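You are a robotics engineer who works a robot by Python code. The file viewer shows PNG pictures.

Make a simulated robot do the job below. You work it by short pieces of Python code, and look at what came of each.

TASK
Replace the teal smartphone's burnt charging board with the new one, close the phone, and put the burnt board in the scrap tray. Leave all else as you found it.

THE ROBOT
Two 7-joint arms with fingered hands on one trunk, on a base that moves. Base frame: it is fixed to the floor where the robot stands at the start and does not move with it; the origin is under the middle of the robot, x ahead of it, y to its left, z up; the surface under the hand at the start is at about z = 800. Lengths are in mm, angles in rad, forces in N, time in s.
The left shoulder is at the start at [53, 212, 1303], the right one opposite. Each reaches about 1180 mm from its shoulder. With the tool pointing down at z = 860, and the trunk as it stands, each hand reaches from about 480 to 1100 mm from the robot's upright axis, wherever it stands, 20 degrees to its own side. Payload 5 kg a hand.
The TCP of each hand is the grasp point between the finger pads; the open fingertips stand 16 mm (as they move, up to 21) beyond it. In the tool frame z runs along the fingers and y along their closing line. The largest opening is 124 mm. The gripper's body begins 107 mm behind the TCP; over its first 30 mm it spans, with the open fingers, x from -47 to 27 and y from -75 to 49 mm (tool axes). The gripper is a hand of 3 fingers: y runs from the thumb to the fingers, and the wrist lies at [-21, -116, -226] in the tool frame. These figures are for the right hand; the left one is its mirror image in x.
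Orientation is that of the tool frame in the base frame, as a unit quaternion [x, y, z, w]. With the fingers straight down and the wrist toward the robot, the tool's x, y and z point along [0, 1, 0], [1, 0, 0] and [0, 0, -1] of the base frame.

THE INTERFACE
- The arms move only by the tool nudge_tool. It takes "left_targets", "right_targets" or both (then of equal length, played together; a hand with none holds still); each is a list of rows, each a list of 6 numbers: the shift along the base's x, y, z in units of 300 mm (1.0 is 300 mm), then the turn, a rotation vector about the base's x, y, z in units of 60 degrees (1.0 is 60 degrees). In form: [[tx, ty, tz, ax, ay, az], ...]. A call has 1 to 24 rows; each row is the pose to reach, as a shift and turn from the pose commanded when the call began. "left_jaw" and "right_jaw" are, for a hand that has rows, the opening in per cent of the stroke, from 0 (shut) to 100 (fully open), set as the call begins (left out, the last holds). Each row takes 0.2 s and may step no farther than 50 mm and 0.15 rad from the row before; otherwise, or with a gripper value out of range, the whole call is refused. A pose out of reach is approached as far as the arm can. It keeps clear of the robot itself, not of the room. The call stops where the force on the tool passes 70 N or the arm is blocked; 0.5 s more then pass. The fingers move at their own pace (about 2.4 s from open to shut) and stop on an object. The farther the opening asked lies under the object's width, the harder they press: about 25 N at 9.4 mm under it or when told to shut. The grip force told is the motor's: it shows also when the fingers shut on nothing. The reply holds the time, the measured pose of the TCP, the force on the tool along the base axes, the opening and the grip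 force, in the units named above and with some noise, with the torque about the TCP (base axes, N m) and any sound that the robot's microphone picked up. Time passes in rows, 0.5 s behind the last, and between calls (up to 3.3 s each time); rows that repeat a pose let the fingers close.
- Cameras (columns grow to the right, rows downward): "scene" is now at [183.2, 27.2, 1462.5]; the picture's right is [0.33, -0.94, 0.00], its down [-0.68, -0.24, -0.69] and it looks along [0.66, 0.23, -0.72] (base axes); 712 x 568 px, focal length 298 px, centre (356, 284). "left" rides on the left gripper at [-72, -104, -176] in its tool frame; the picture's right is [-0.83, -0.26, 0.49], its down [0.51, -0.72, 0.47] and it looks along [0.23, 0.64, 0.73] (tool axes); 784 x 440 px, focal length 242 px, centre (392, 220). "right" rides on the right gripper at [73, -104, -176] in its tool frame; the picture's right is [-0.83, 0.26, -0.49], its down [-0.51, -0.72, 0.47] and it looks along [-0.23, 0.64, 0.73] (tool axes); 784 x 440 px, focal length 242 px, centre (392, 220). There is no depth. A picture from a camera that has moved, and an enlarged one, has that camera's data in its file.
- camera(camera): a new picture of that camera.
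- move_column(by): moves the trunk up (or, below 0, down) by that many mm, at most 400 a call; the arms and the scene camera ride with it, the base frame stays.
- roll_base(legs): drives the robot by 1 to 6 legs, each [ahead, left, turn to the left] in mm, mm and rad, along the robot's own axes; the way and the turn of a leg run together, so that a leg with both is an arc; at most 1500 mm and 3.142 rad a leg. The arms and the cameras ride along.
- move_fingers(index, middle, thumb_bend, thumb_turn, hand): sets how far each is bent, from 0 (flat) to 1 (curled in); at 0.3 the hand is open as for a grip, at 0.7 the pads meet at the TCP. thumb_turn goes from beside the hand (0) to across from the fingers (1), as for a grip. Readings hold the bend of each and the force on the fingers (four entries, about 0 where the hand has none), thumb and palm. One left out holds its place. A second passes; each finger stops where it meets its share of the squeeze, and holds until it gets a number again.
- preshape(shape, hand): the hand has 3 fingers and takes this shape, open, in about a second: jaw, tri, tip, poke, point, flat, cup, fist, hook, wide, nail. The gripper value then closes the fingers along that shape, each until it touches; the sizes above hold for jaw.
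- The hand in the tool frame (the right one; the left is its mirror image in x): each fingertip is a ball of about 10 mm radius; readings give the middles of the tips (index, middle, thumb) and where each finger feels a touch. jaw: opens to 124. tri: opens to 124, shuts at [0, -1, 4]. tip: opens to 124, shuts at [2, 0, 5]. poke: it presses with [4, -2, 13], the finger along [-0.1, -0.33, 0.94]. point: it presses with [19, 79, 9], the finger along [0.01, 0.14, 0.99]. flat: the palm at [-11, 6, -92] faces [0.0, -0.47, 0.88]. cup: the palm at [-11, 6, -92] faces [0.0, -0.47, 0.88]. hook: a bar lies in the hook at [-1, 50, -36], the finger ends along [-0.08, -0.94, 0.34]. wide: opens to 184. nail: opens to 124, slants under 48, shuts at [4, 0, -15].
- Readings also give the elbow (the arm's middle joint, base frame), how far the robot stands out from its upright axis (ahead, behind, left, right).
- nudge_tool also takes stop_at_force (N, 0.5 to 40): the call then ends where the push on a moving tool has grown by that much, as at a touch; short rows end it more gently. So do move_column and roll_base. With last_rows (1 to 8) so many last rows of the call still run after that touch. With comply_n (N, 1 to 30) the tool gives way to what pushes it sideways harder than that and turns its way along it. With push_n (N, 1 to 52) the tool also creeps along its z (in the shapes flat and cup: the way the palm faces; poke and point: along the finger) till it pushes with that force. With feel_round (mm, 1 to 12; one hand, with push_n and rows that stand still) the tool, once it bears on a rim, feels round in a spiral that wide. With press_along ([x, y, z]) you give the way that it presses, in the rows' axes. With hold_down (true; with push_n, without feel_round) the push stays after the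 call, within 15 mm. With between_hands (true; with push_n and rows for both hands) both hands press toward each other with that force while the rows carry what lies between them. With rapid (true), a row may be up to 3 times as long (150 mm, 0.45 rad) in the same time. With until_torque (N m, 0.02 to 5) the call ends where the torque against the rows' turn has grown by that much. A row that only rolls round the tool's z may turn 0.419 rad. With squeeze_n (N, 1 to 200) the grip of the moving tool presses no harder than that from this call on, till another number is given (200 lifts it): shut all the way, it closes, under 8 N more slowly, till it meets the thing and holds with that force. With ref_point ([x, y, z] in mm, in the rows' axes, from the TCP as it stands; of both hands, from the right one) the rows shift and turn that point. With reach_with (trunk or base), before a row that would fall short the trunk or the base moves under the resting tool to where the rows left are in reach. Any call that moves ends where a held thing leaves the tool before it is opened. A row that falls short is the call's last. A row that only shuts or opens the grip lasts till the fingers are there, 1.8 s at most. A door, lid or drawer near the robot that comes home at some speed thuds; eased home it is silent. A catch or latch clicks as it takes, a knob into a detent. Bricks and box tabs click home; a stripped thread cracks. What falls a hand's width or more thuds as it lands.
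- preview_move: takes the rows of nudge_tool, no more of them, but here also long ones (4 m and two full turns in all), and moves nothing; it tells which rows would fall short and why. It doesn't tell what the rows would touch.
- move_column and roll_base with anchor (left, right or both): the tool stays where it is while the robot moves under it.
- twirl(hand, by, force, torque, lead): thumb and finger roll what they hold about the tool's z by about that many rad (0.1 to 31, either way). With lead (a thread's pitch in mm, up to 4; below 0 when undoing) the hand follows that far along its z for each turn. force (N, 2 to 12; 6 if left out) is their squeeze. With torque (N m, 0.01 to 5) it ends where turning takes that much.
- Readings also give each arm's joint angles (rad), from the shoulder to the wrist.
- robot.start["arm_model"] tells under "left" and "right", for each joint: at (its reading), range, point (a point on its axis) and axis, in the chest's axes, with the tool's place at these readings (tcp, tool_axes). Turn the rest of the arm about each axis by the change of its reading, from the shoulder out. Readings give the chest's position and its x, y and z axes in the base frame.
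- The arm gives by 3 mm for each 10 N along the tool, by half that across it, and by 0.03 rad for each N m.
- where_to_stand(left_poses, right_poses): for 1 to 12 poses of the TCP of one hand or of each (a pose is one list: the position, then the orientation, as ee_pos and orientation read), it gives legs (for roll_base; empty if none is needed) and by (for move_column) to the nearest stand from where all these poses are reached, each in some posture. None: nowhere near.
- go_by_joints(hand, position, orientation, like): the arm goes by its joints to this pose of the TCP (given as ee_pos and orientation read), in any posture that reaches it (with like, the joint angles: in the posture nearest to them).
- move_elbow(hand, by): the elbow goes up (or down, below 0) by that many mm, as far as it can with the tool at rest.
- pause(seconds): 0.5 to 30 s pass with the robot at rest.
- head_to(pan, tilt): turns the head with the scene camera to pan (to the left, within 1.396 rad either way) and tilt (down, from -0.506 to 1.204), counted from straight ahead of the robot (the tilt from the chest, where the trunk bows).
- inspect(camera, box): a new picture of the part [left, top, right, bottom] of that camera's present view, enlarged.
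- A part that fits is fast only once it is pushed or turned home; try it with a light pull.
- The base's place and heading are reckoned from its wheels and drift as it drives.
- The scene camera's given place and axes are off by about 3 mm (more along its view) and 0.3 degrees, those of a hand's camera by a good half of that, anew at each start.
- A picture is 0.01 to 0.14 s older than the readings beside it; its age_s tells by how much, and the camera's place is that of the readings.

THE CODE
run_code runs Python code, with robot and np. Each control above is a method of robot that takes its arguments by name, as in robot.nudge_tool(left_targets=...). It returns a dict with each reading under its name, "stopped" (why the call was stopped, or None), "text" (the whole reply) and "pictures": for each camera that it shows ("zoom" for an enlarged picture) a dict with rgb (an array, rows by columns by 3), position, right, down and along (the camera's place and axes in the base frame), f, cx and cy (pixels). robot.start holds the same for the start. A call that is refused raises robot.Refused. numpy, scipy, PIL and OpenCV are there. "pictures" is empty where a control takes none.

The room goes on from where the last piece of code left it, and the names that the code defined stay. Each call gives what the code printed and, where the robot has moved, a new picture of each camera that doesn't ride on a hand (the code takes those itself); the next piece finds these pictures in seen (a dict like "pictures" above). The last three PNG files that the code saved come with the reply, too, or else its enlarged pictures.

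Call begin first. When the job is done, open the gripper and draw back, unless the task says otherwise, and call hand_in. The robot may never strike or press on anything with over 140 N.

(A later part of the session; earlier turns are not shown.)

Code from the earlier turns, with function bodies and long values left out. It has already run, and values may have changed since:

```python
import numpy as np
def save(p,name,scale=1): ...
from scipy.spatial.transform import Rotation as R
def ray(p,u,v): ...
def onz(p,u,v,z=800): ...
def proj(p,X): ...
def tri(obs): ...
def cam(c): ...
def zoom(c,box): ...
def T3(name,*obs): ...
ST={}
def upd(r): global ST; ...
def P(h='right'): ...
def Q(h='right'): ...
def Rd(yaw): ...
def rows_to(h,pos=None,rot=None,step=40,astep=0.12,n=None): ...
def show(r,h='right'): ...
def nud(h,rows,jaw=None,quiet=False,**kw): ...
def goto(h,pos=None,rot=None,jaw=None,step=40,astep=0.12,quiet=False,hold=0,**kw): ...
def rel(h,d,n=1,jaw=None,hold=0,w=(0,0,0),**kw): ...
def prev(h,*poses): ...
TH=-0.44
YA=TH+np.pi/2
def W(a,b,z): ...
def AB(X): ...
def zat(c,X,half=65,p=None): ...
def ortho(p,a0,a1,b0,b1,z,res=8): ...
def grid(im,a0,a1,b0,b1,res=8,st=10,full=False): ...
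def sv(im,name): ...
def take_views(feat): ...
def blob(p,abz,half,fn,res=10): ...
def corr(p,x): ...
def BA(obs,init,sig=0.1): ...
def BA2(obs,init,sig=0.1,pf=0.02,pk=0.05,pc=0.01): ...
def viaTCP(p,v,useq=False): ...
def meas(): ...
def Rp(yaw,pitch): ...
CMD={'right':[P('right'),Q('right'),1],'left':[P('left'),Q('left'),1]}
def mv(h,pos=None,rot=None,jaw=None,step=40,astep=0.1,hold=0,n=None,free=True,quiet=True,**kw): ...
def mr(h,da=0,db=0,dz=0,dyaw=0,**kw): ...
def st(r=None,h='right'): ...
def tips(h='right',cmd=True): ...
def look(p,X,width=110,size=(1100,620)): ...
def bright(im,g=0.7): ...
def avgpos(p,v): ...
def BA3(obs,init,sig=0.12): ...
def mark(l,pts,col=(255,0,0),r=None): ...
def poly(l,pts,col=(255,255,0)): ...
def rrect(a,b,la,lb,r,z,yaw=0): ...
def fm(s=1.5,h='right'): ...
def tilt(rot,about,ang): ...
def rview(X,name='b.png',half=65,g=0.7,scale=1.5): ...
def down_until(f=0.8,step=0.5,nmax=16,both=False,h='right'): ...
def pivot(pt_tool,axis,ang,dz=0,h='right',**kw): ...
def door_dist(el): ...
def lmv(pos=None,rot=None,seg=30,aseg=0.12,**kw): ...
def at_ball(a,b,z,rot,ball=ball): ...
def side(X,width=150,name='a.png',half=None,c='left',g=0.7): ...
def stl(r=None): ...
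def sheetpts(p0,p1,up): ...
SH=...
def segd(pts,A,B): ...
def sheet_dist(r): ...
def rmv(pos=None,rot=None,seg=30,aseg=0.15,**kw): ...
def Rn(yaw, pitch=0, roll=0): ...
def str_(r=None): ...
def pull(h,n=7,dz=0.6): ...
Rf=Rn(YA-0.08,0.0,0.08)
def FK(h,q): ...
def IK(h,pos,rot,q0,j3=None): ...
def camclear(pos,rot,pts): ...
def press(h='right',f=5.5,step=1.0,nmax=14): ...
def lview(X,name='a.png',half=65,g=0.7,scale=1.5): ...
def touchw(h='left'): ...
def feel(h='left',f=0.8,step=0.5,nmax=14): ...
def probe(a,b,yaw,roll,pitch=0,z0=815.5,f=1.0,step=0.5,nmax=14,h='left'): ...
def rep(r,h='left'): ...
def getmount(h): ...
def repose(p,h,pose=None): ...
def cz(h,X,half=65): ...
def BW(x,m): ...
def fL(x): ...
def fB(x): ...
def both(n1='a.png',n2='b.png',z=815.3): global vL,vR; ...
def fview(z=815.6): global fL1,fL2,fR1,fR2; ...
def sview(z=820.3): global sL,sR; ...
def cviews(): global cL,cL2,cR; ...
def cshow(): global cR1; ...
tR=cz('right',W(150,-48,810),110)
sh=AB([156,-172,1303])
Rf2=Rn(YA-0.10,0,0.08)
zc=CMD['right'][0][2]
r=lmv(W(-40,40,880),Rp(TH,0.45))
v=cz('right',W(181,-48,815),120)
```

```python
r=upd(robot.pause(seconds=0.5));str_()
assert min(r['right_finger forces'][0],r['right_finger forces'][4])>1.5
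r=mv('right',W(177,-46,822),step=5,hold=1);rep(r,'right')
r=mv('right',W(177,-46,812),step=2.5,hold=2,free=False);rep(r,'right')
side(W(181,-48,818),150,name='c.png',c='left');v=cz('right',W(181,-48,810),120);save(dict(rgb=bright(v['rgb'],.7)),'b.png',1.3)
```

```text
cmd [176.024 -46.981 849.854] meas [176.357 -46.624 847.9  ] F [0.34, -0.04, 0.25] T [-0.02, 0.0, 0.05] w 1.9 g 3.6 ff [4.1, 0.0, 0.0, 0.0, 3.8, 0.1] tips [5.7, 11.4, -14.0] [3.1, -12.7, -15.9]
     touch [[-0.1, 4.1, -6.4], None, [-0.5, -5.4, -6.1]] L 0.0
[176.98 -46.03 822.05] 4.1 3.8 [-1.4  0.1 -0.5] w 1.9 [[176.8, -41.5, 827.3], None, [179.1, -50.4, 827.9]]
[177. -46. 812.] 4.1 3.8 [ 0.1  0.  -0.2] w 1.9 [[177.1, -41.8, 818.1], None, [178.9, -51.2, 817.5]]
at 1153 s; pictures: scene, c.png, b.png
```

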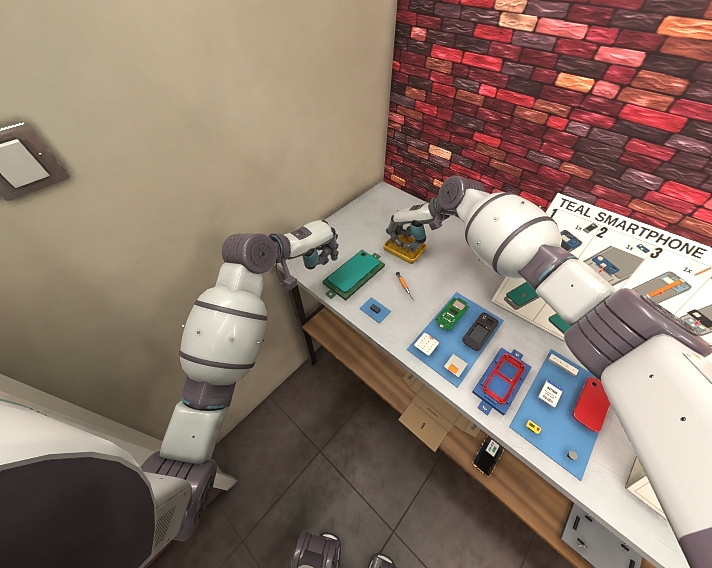

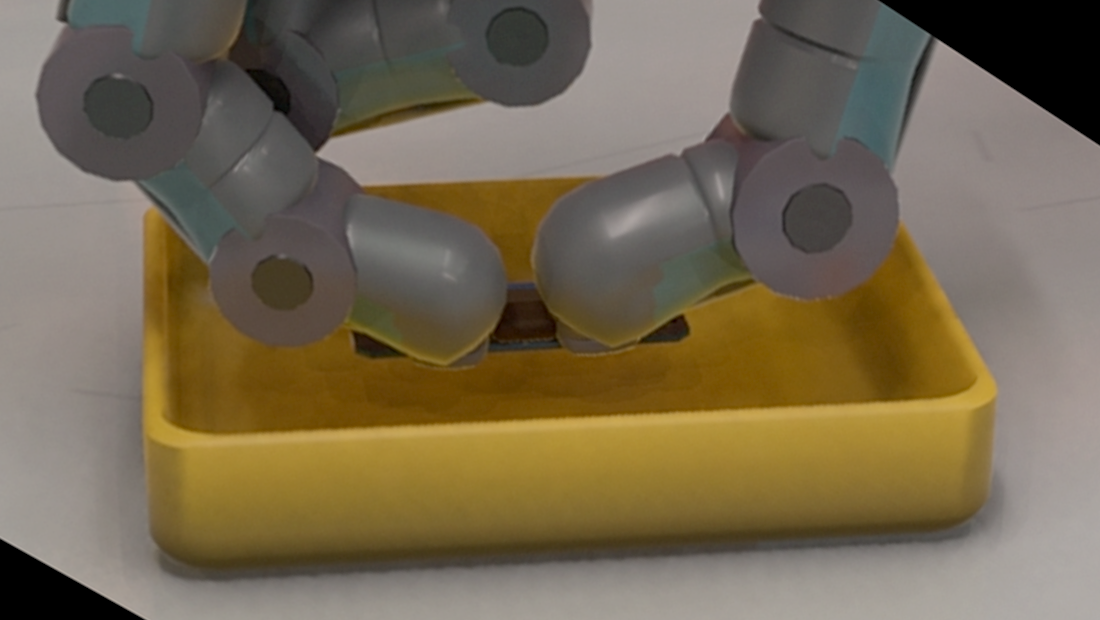

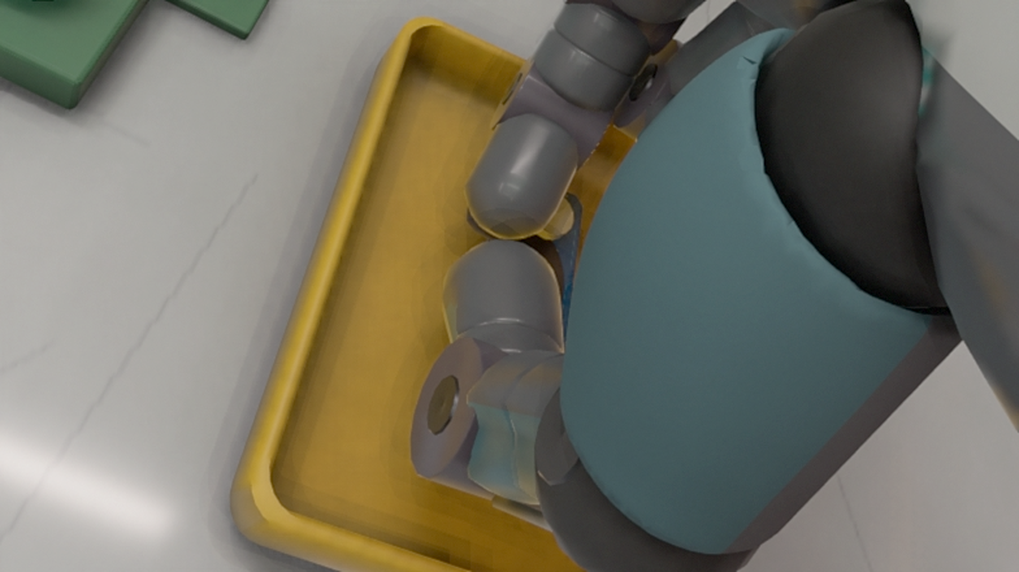

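```python
r=mv('right',W(177,-47,805),step=2,hold=2,free=False);rep(r,'right')
for i in range(12):
    r=mr('right',dz=-0.8,hold=2,free=False);rep(r,'right')
    if r['right_mean force'][2]>0.9 or r['stopped']: break
side(W(181,-48,812),150,name='a.png',c='left')
r=mv('right',jaw=5,hold=4,free=False);rep(r,'right')
r=mr('right',dz=6,step=1.5,hold=1,free=False);rep(r,'right')
r=mr('right',dz=45,step=6,hold=1,free=False);rep(r,'right')
side(W(181,-48,822),150,name='c.png',c='left');v=cz('right',W(181,-48,810),110);save(dict(rgb=bright(v['rgb'],.7)),'b.png',1.3)
```

```text
[177. -47. 805.] 4.1 3.8 [0.1 0.1 0.1] w 1.9 [[176.9, -43.3, 811.2], None, [179.0, -51.8, 810.4]]
[177.  -47.  804.2] 4.2 3.9 [-0.2  0.1 -0.1] w 1.9 [[175.6, -42.7, 809.9], None, [178.5, -51.8, 809.7]]
[177.  -47.  803.4] 4.1 3.8 [ 0.1  0.7 -0.4] w 1.9 [[176.3, -42.2, 809.8], None, [177.9, -51.8, 809.3]]
[177.  -47.  802.6] 4.1 3.7 [-0.  -0.3 -0.2] w 1.9 [[176.4, -42.9, 809.7], None, [178.9, -52.4, 808.5]]
[177.  -47.  801.8] 4.1 3.9 [ 0.3 -0.1  0.3] w 1.9 [[176.7, -43.2, 807.6], None, [178.5, -52.3, 807.7]]
[177. -47. 801.] 4.1 3.8 [-0.   0.   0.3] w 1.9 [[176.3, -42.8, 807.5], None, [178.4, -52.7, 806.8]]
[177.  -47.  800.2] 4.1 3.7 [ 0.1  0.1 -0.1] w 1.9 [[177.2, -42.8, 807.0], None, [178.9, -51.5, 806.1]]
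[177.  -47.  799.4] 4.4 4.1 [-0.1 -0.3  1. ] w 1.9 [[176.8, -43.0, 805.0], None, [178.4, -52.4, 805.3]]
[177.  -47.  799.4] 0.5 0.1 [-0.   0.   0.9] w 6.0 [[171.8, -35.8, 804.8], None, None]
[177.  -47.  805.4] 0.0 0.0 [-0.4  0.7  0.2] w 6.2 []
[177.  -47.  850.4] 0.0 0.1 [-0.1  0.  -0.1] w 6.2 []
at 1164 s; pictures: scene, a.png, c.png, b.png
```

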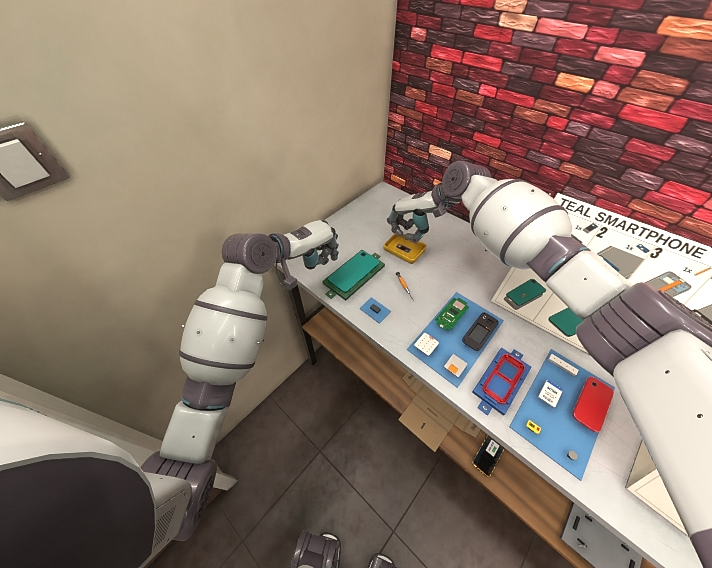

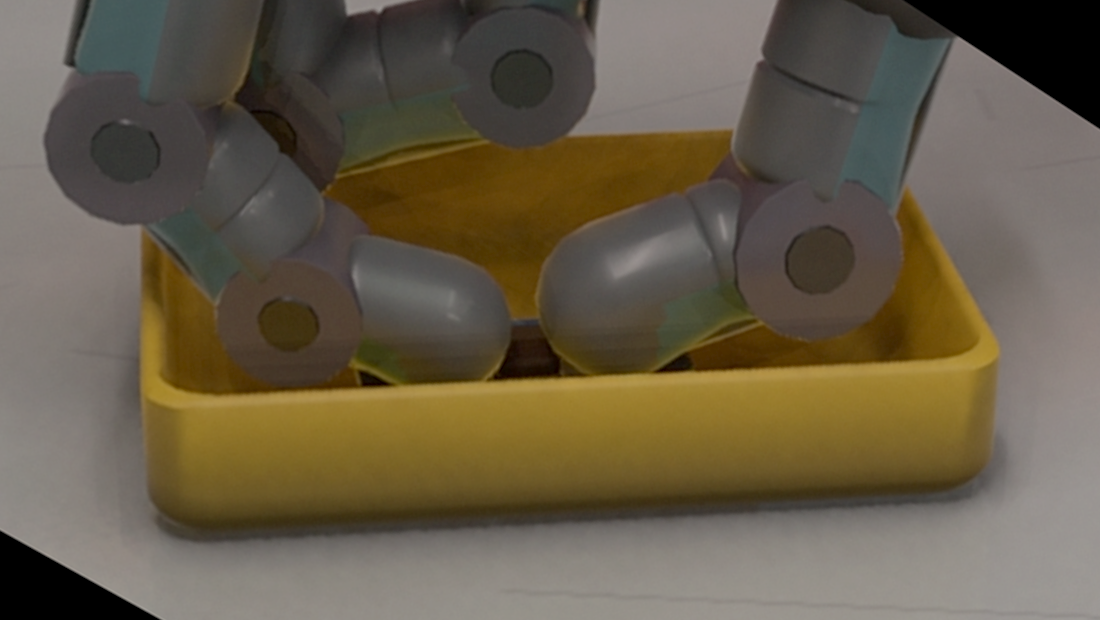

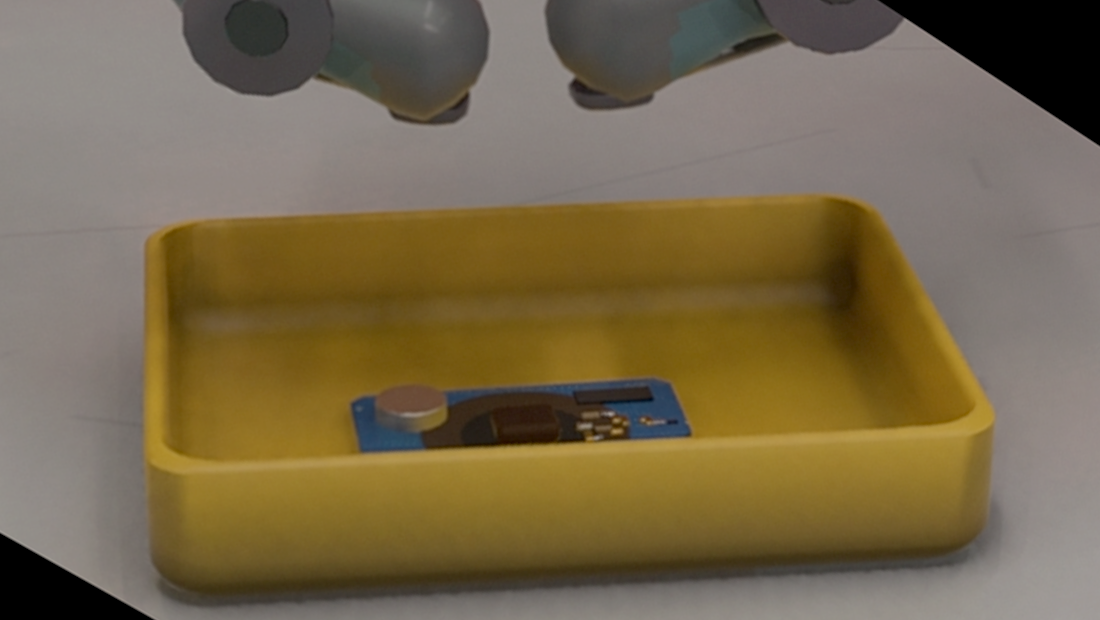

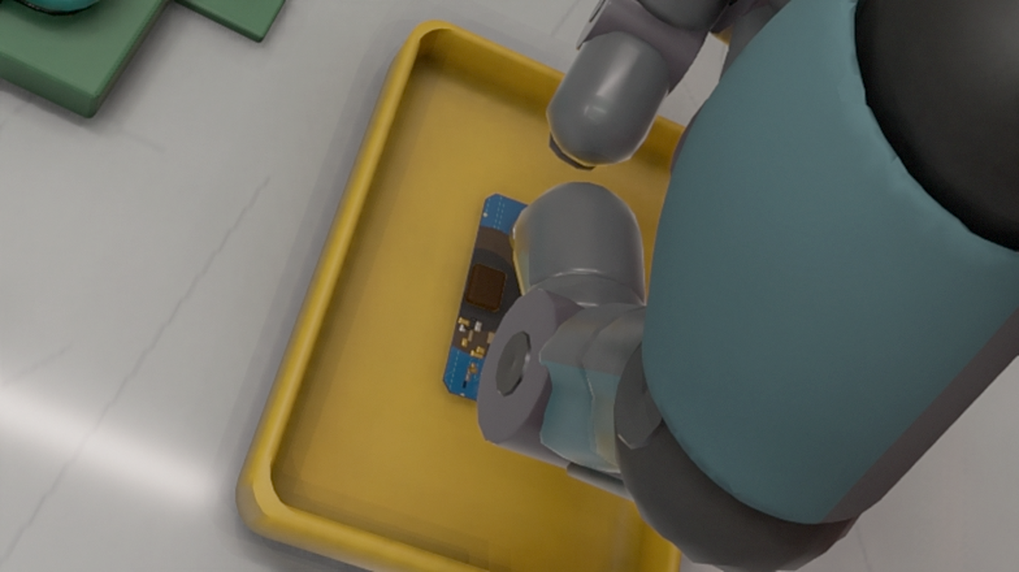

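```python
r=rmv(W(150,-45,930),Rd(YA))
r=lmv(W(-120,30,930),Rp(TH,0.3))
r=upd(robot.preshape(shape='jaw',hand='left'));r=upd(robot.preshape(shape='jaw',hand='right'))
r=rmv(W(40,-60,960),Rd(YA-0.4))
fin=cz('right',W(0,-3,820),130)
r=rmv(W(-30,-160,980),Rd(YA-0.9));r=rmv(W(-110,-280,990),Rd(TH+0.3))
r=lmv(W(-190,0,970),Rp(TH,0.2))
r=mv('left',jaw=100,hold=3,free=False);r=mv('right',jaw=100,hold=3,free=False);stl();str_()
p=cam('scene');zS=zat('scene',W(40,-60,805),75,p)
save(dict(rgb=bright(fin['rgb'],.8)),'a.png',1.2);save(zS,'b.png',1.3)
sv(np.asarray(robot.start['pictures']['scene']['rgb']).astype(np.uint8),'c.png')
```

```text
R elbow [  16.984 -575.59  1136.6  ] sheet 167
elbow [-629.941  -96.398  856.7  ] 153
R elbow [  17.363 -616.307 1123.9  ] sheet 135
R elbow [   8.509 -665.349 1102.3  ] sheet 100
near sheet 98.93175017659014 [   5.2   -672.876 1100.9  ]
tuck 137 -> [-606.18  -137.713  843.2  ]
elbow [-606.18  -137.713  843.2  ] 198
cmd [-189.929   -0.096  970.   ] meas [-190.14    -0.871  970.8  ] F [0.08, 0.3, -0.34] T [-0.03, 0.0, 0.02] w 120.3 g 0.0 ff [0.0, 0.0, 0.0, 0.1, 0.0, 0.0] tips [-8.7, 70.9, 3.9] [0.4, -72.0, 2.4]
     touch None R 0.1
cmd [ -46.061 -184.138  982.029] meas [ -46.745 -185.256  982.2  ] F [-0.05, -0.42, 0.01] T [0.02, -0.01, -0.03] w 122.2 g 0.0 ff [0.1, 0.0, 0.1, 0.0, 0.0, 0.1] tips [8.0, 69.3, 5.2] [1.2, -72.7, 2.1]
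     touch None L 0.0
at 1188 s; pictures: scene, a.png, b.png, c.png
```

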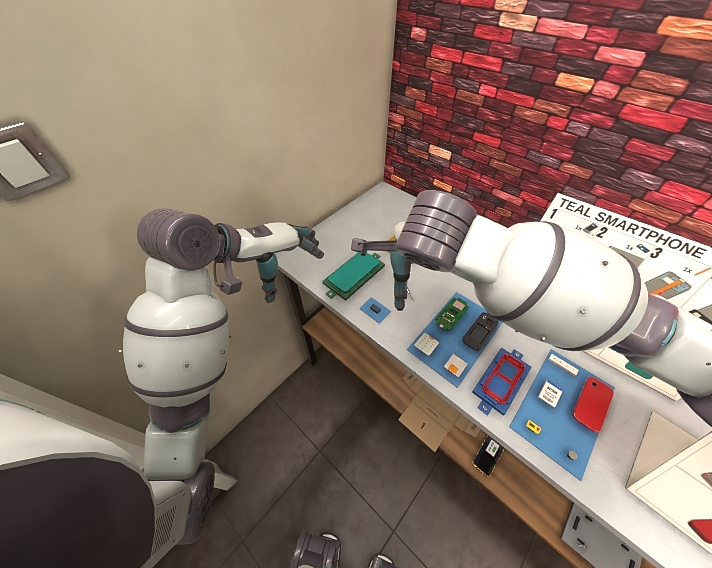

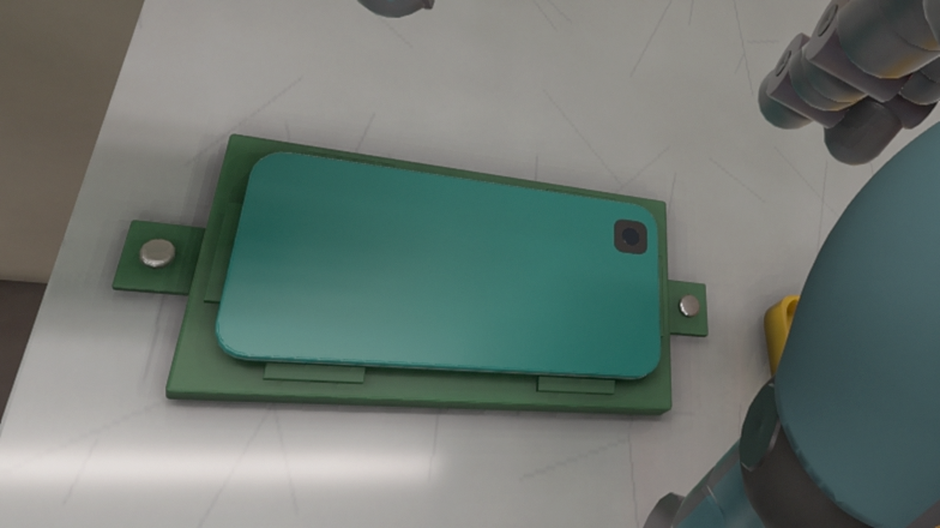

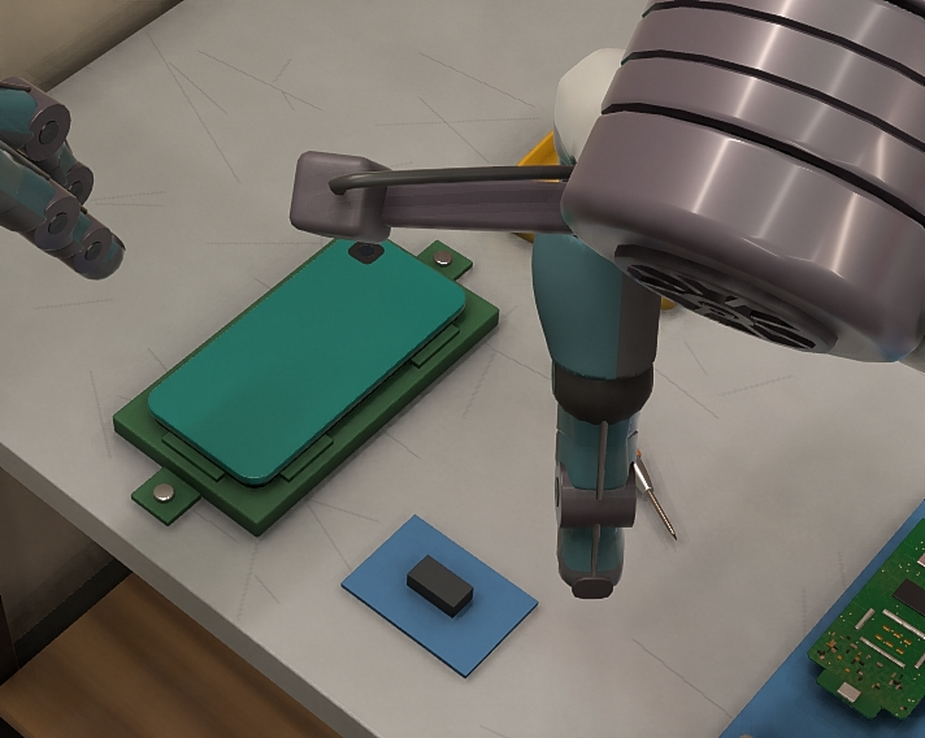

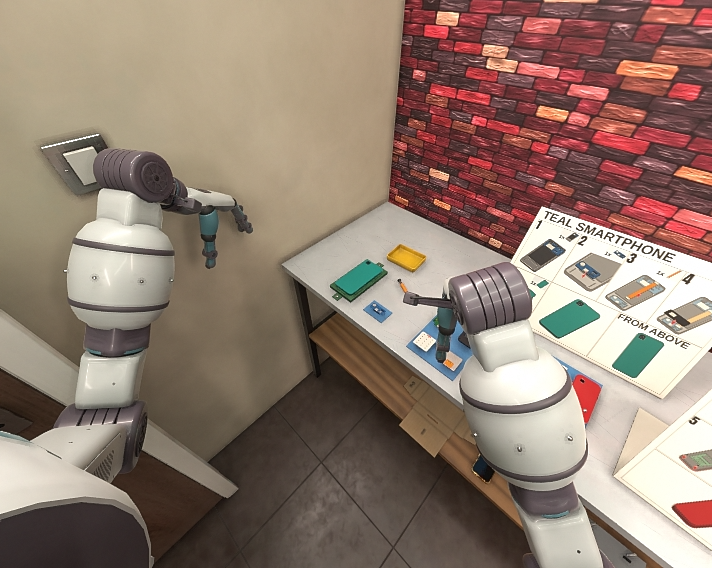

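```python
q0=np.array(ST['right_joint angles']);print(q0)
for pos in (CMD['right'][0],W(-100,-184,982),W(-160,-184,982)):
  for dj in [-0.3,0,0.2,0.4,0.7,1.0]:
    s,e=IK('right',pos,CMD['right'][1],q0,q0[2]+dj);pts=FK('right',s)[2];el=AB(pts[3]);wr=AB(pts[5])
    print(AB(pos).round(),dj,round(e,1),el.round(),round(min(segd(SH,el,wr),segd(SH,el,sh))))
```

```text
[ 1.414  0.515 -1.257  2.171  0.576 -1.682  1.255]
[ -46. -184.  982.] -0.3 0.0 [  43. -675. 1206.] 152
[ -46. -184.  982.] 0 0.0 [   7. -674. 1099.] 96
[ -46. -184.  982.] 0.2 0.0 [ -33. -660. 1028.] 107
[ -46. -184.  982.] 0.4 0.0 [ -93. -631.  958.] 142
[ -46. -184.  982.] 0.7 0.0 [-234. -543.  877.] 267
[ -46. -184.  982.] 1.0 1.2 [-392. -417.  885.] 451
[-100. -184.  982.] -0.3 0.0 [  40. -648. 1192.] 150
[-100. -184.  982.] 0 0.0 [  -4. -649. 1074.] 109
[-100. -184.  982.] 0.2 0.0 [ -56. -635.  997.] 127
[-100. -184.  982.] 0.4 0.0 [-134. -605.  925.] 176
[-100. -184.  982.] 0.7 0.0 [-319. -504.  859.] 351
[-100. -184.  982.] 1.0 3.5 [-426. -429.  877.] 478
[-160. -184.  982.] -0.3 0.0 [  33. -610. 1171.] 158
[-160. -184.  982.] 0 0.0 [ -27. -614. 1039.] 137
[-160. -184.  982.] 0.2 1.0 [ -94. -604.  960.] 161
[-160. -184.  982.] 0.4 5.2 [-204. -581.  883.] 225
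[-160. -184.  982.] 0.7 0.1 [-470. -445.  871.] 500
[-160. -184.  982.] 1.0 6.3 [-464. -444.  872.] 497
at 1188 s; pictures: none, as the robot has not moved
```

```python
for a in (-75,-105,-135,-165,-195):
    r=mv('right',W(a,-190,985),n=2);print(round(sheet_dist(r)),AB(r['right_elbow']).round(),r['right_wrist_force'])
    if r['stopped']: break
r=upd(robot.pause(seconds=1.5));print(r['left_mean force'],r['right_mean force'],r['left_gripper_width'],r['right_gripper_width'])
p=cam('scene');zS=zat('scene',W(60,-60,805),75,p);save(zS,'b.png',1.3)
v=cz('right',W(181,-48,808),65);save(dict(rgb=bright(v['rgb'],.8)),'a.png',1.2)
```

```text
100 [   1. -667. 1087.] [-0.6, -0.2, 0.0]
108 [   0. -653. 1086.] [0.1, 0.3, 0.4]
120 [  -8. -637. 1075.] [0.6, 0.3, 0.3]
133 [  -7. -616. 1071.] [0.5, -0.6, 1.1]
153 [  -2. -595. 1094.] [0.8, 0.3, 0.0]
[-0.02, 0.01, -0.07] [0.09, -0.15, 0.03] 120.3 122.2
at 1194 s; pictures: scene, b.png, a.png
```

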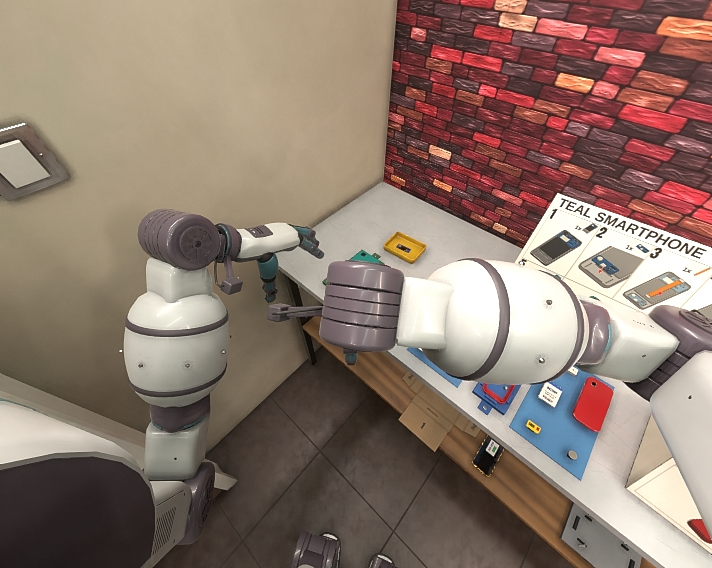

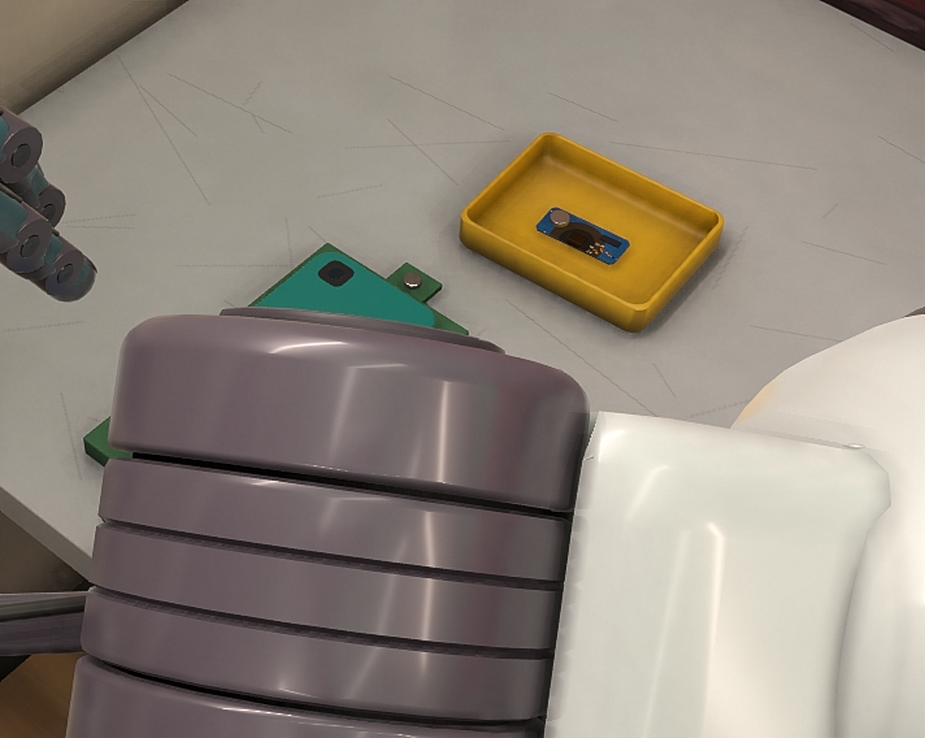

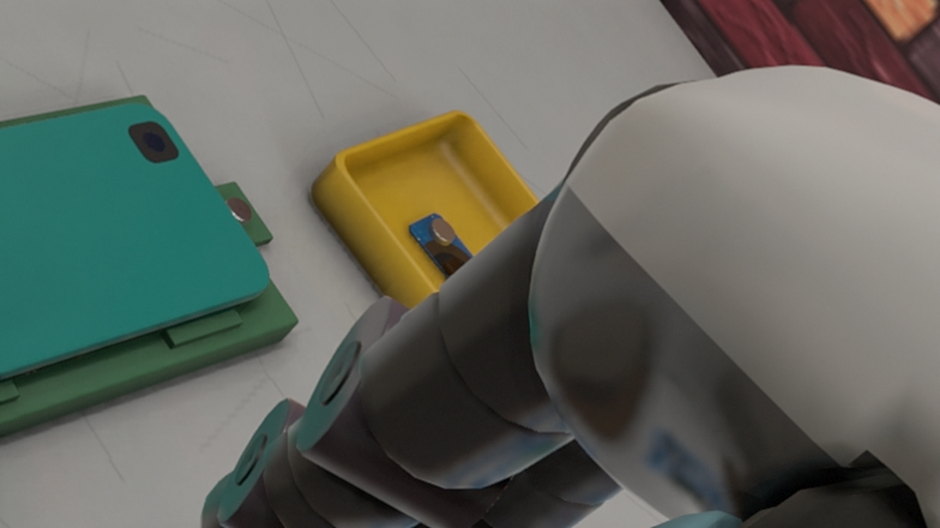

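Request:
hand_in()

```text
Handed in.
```

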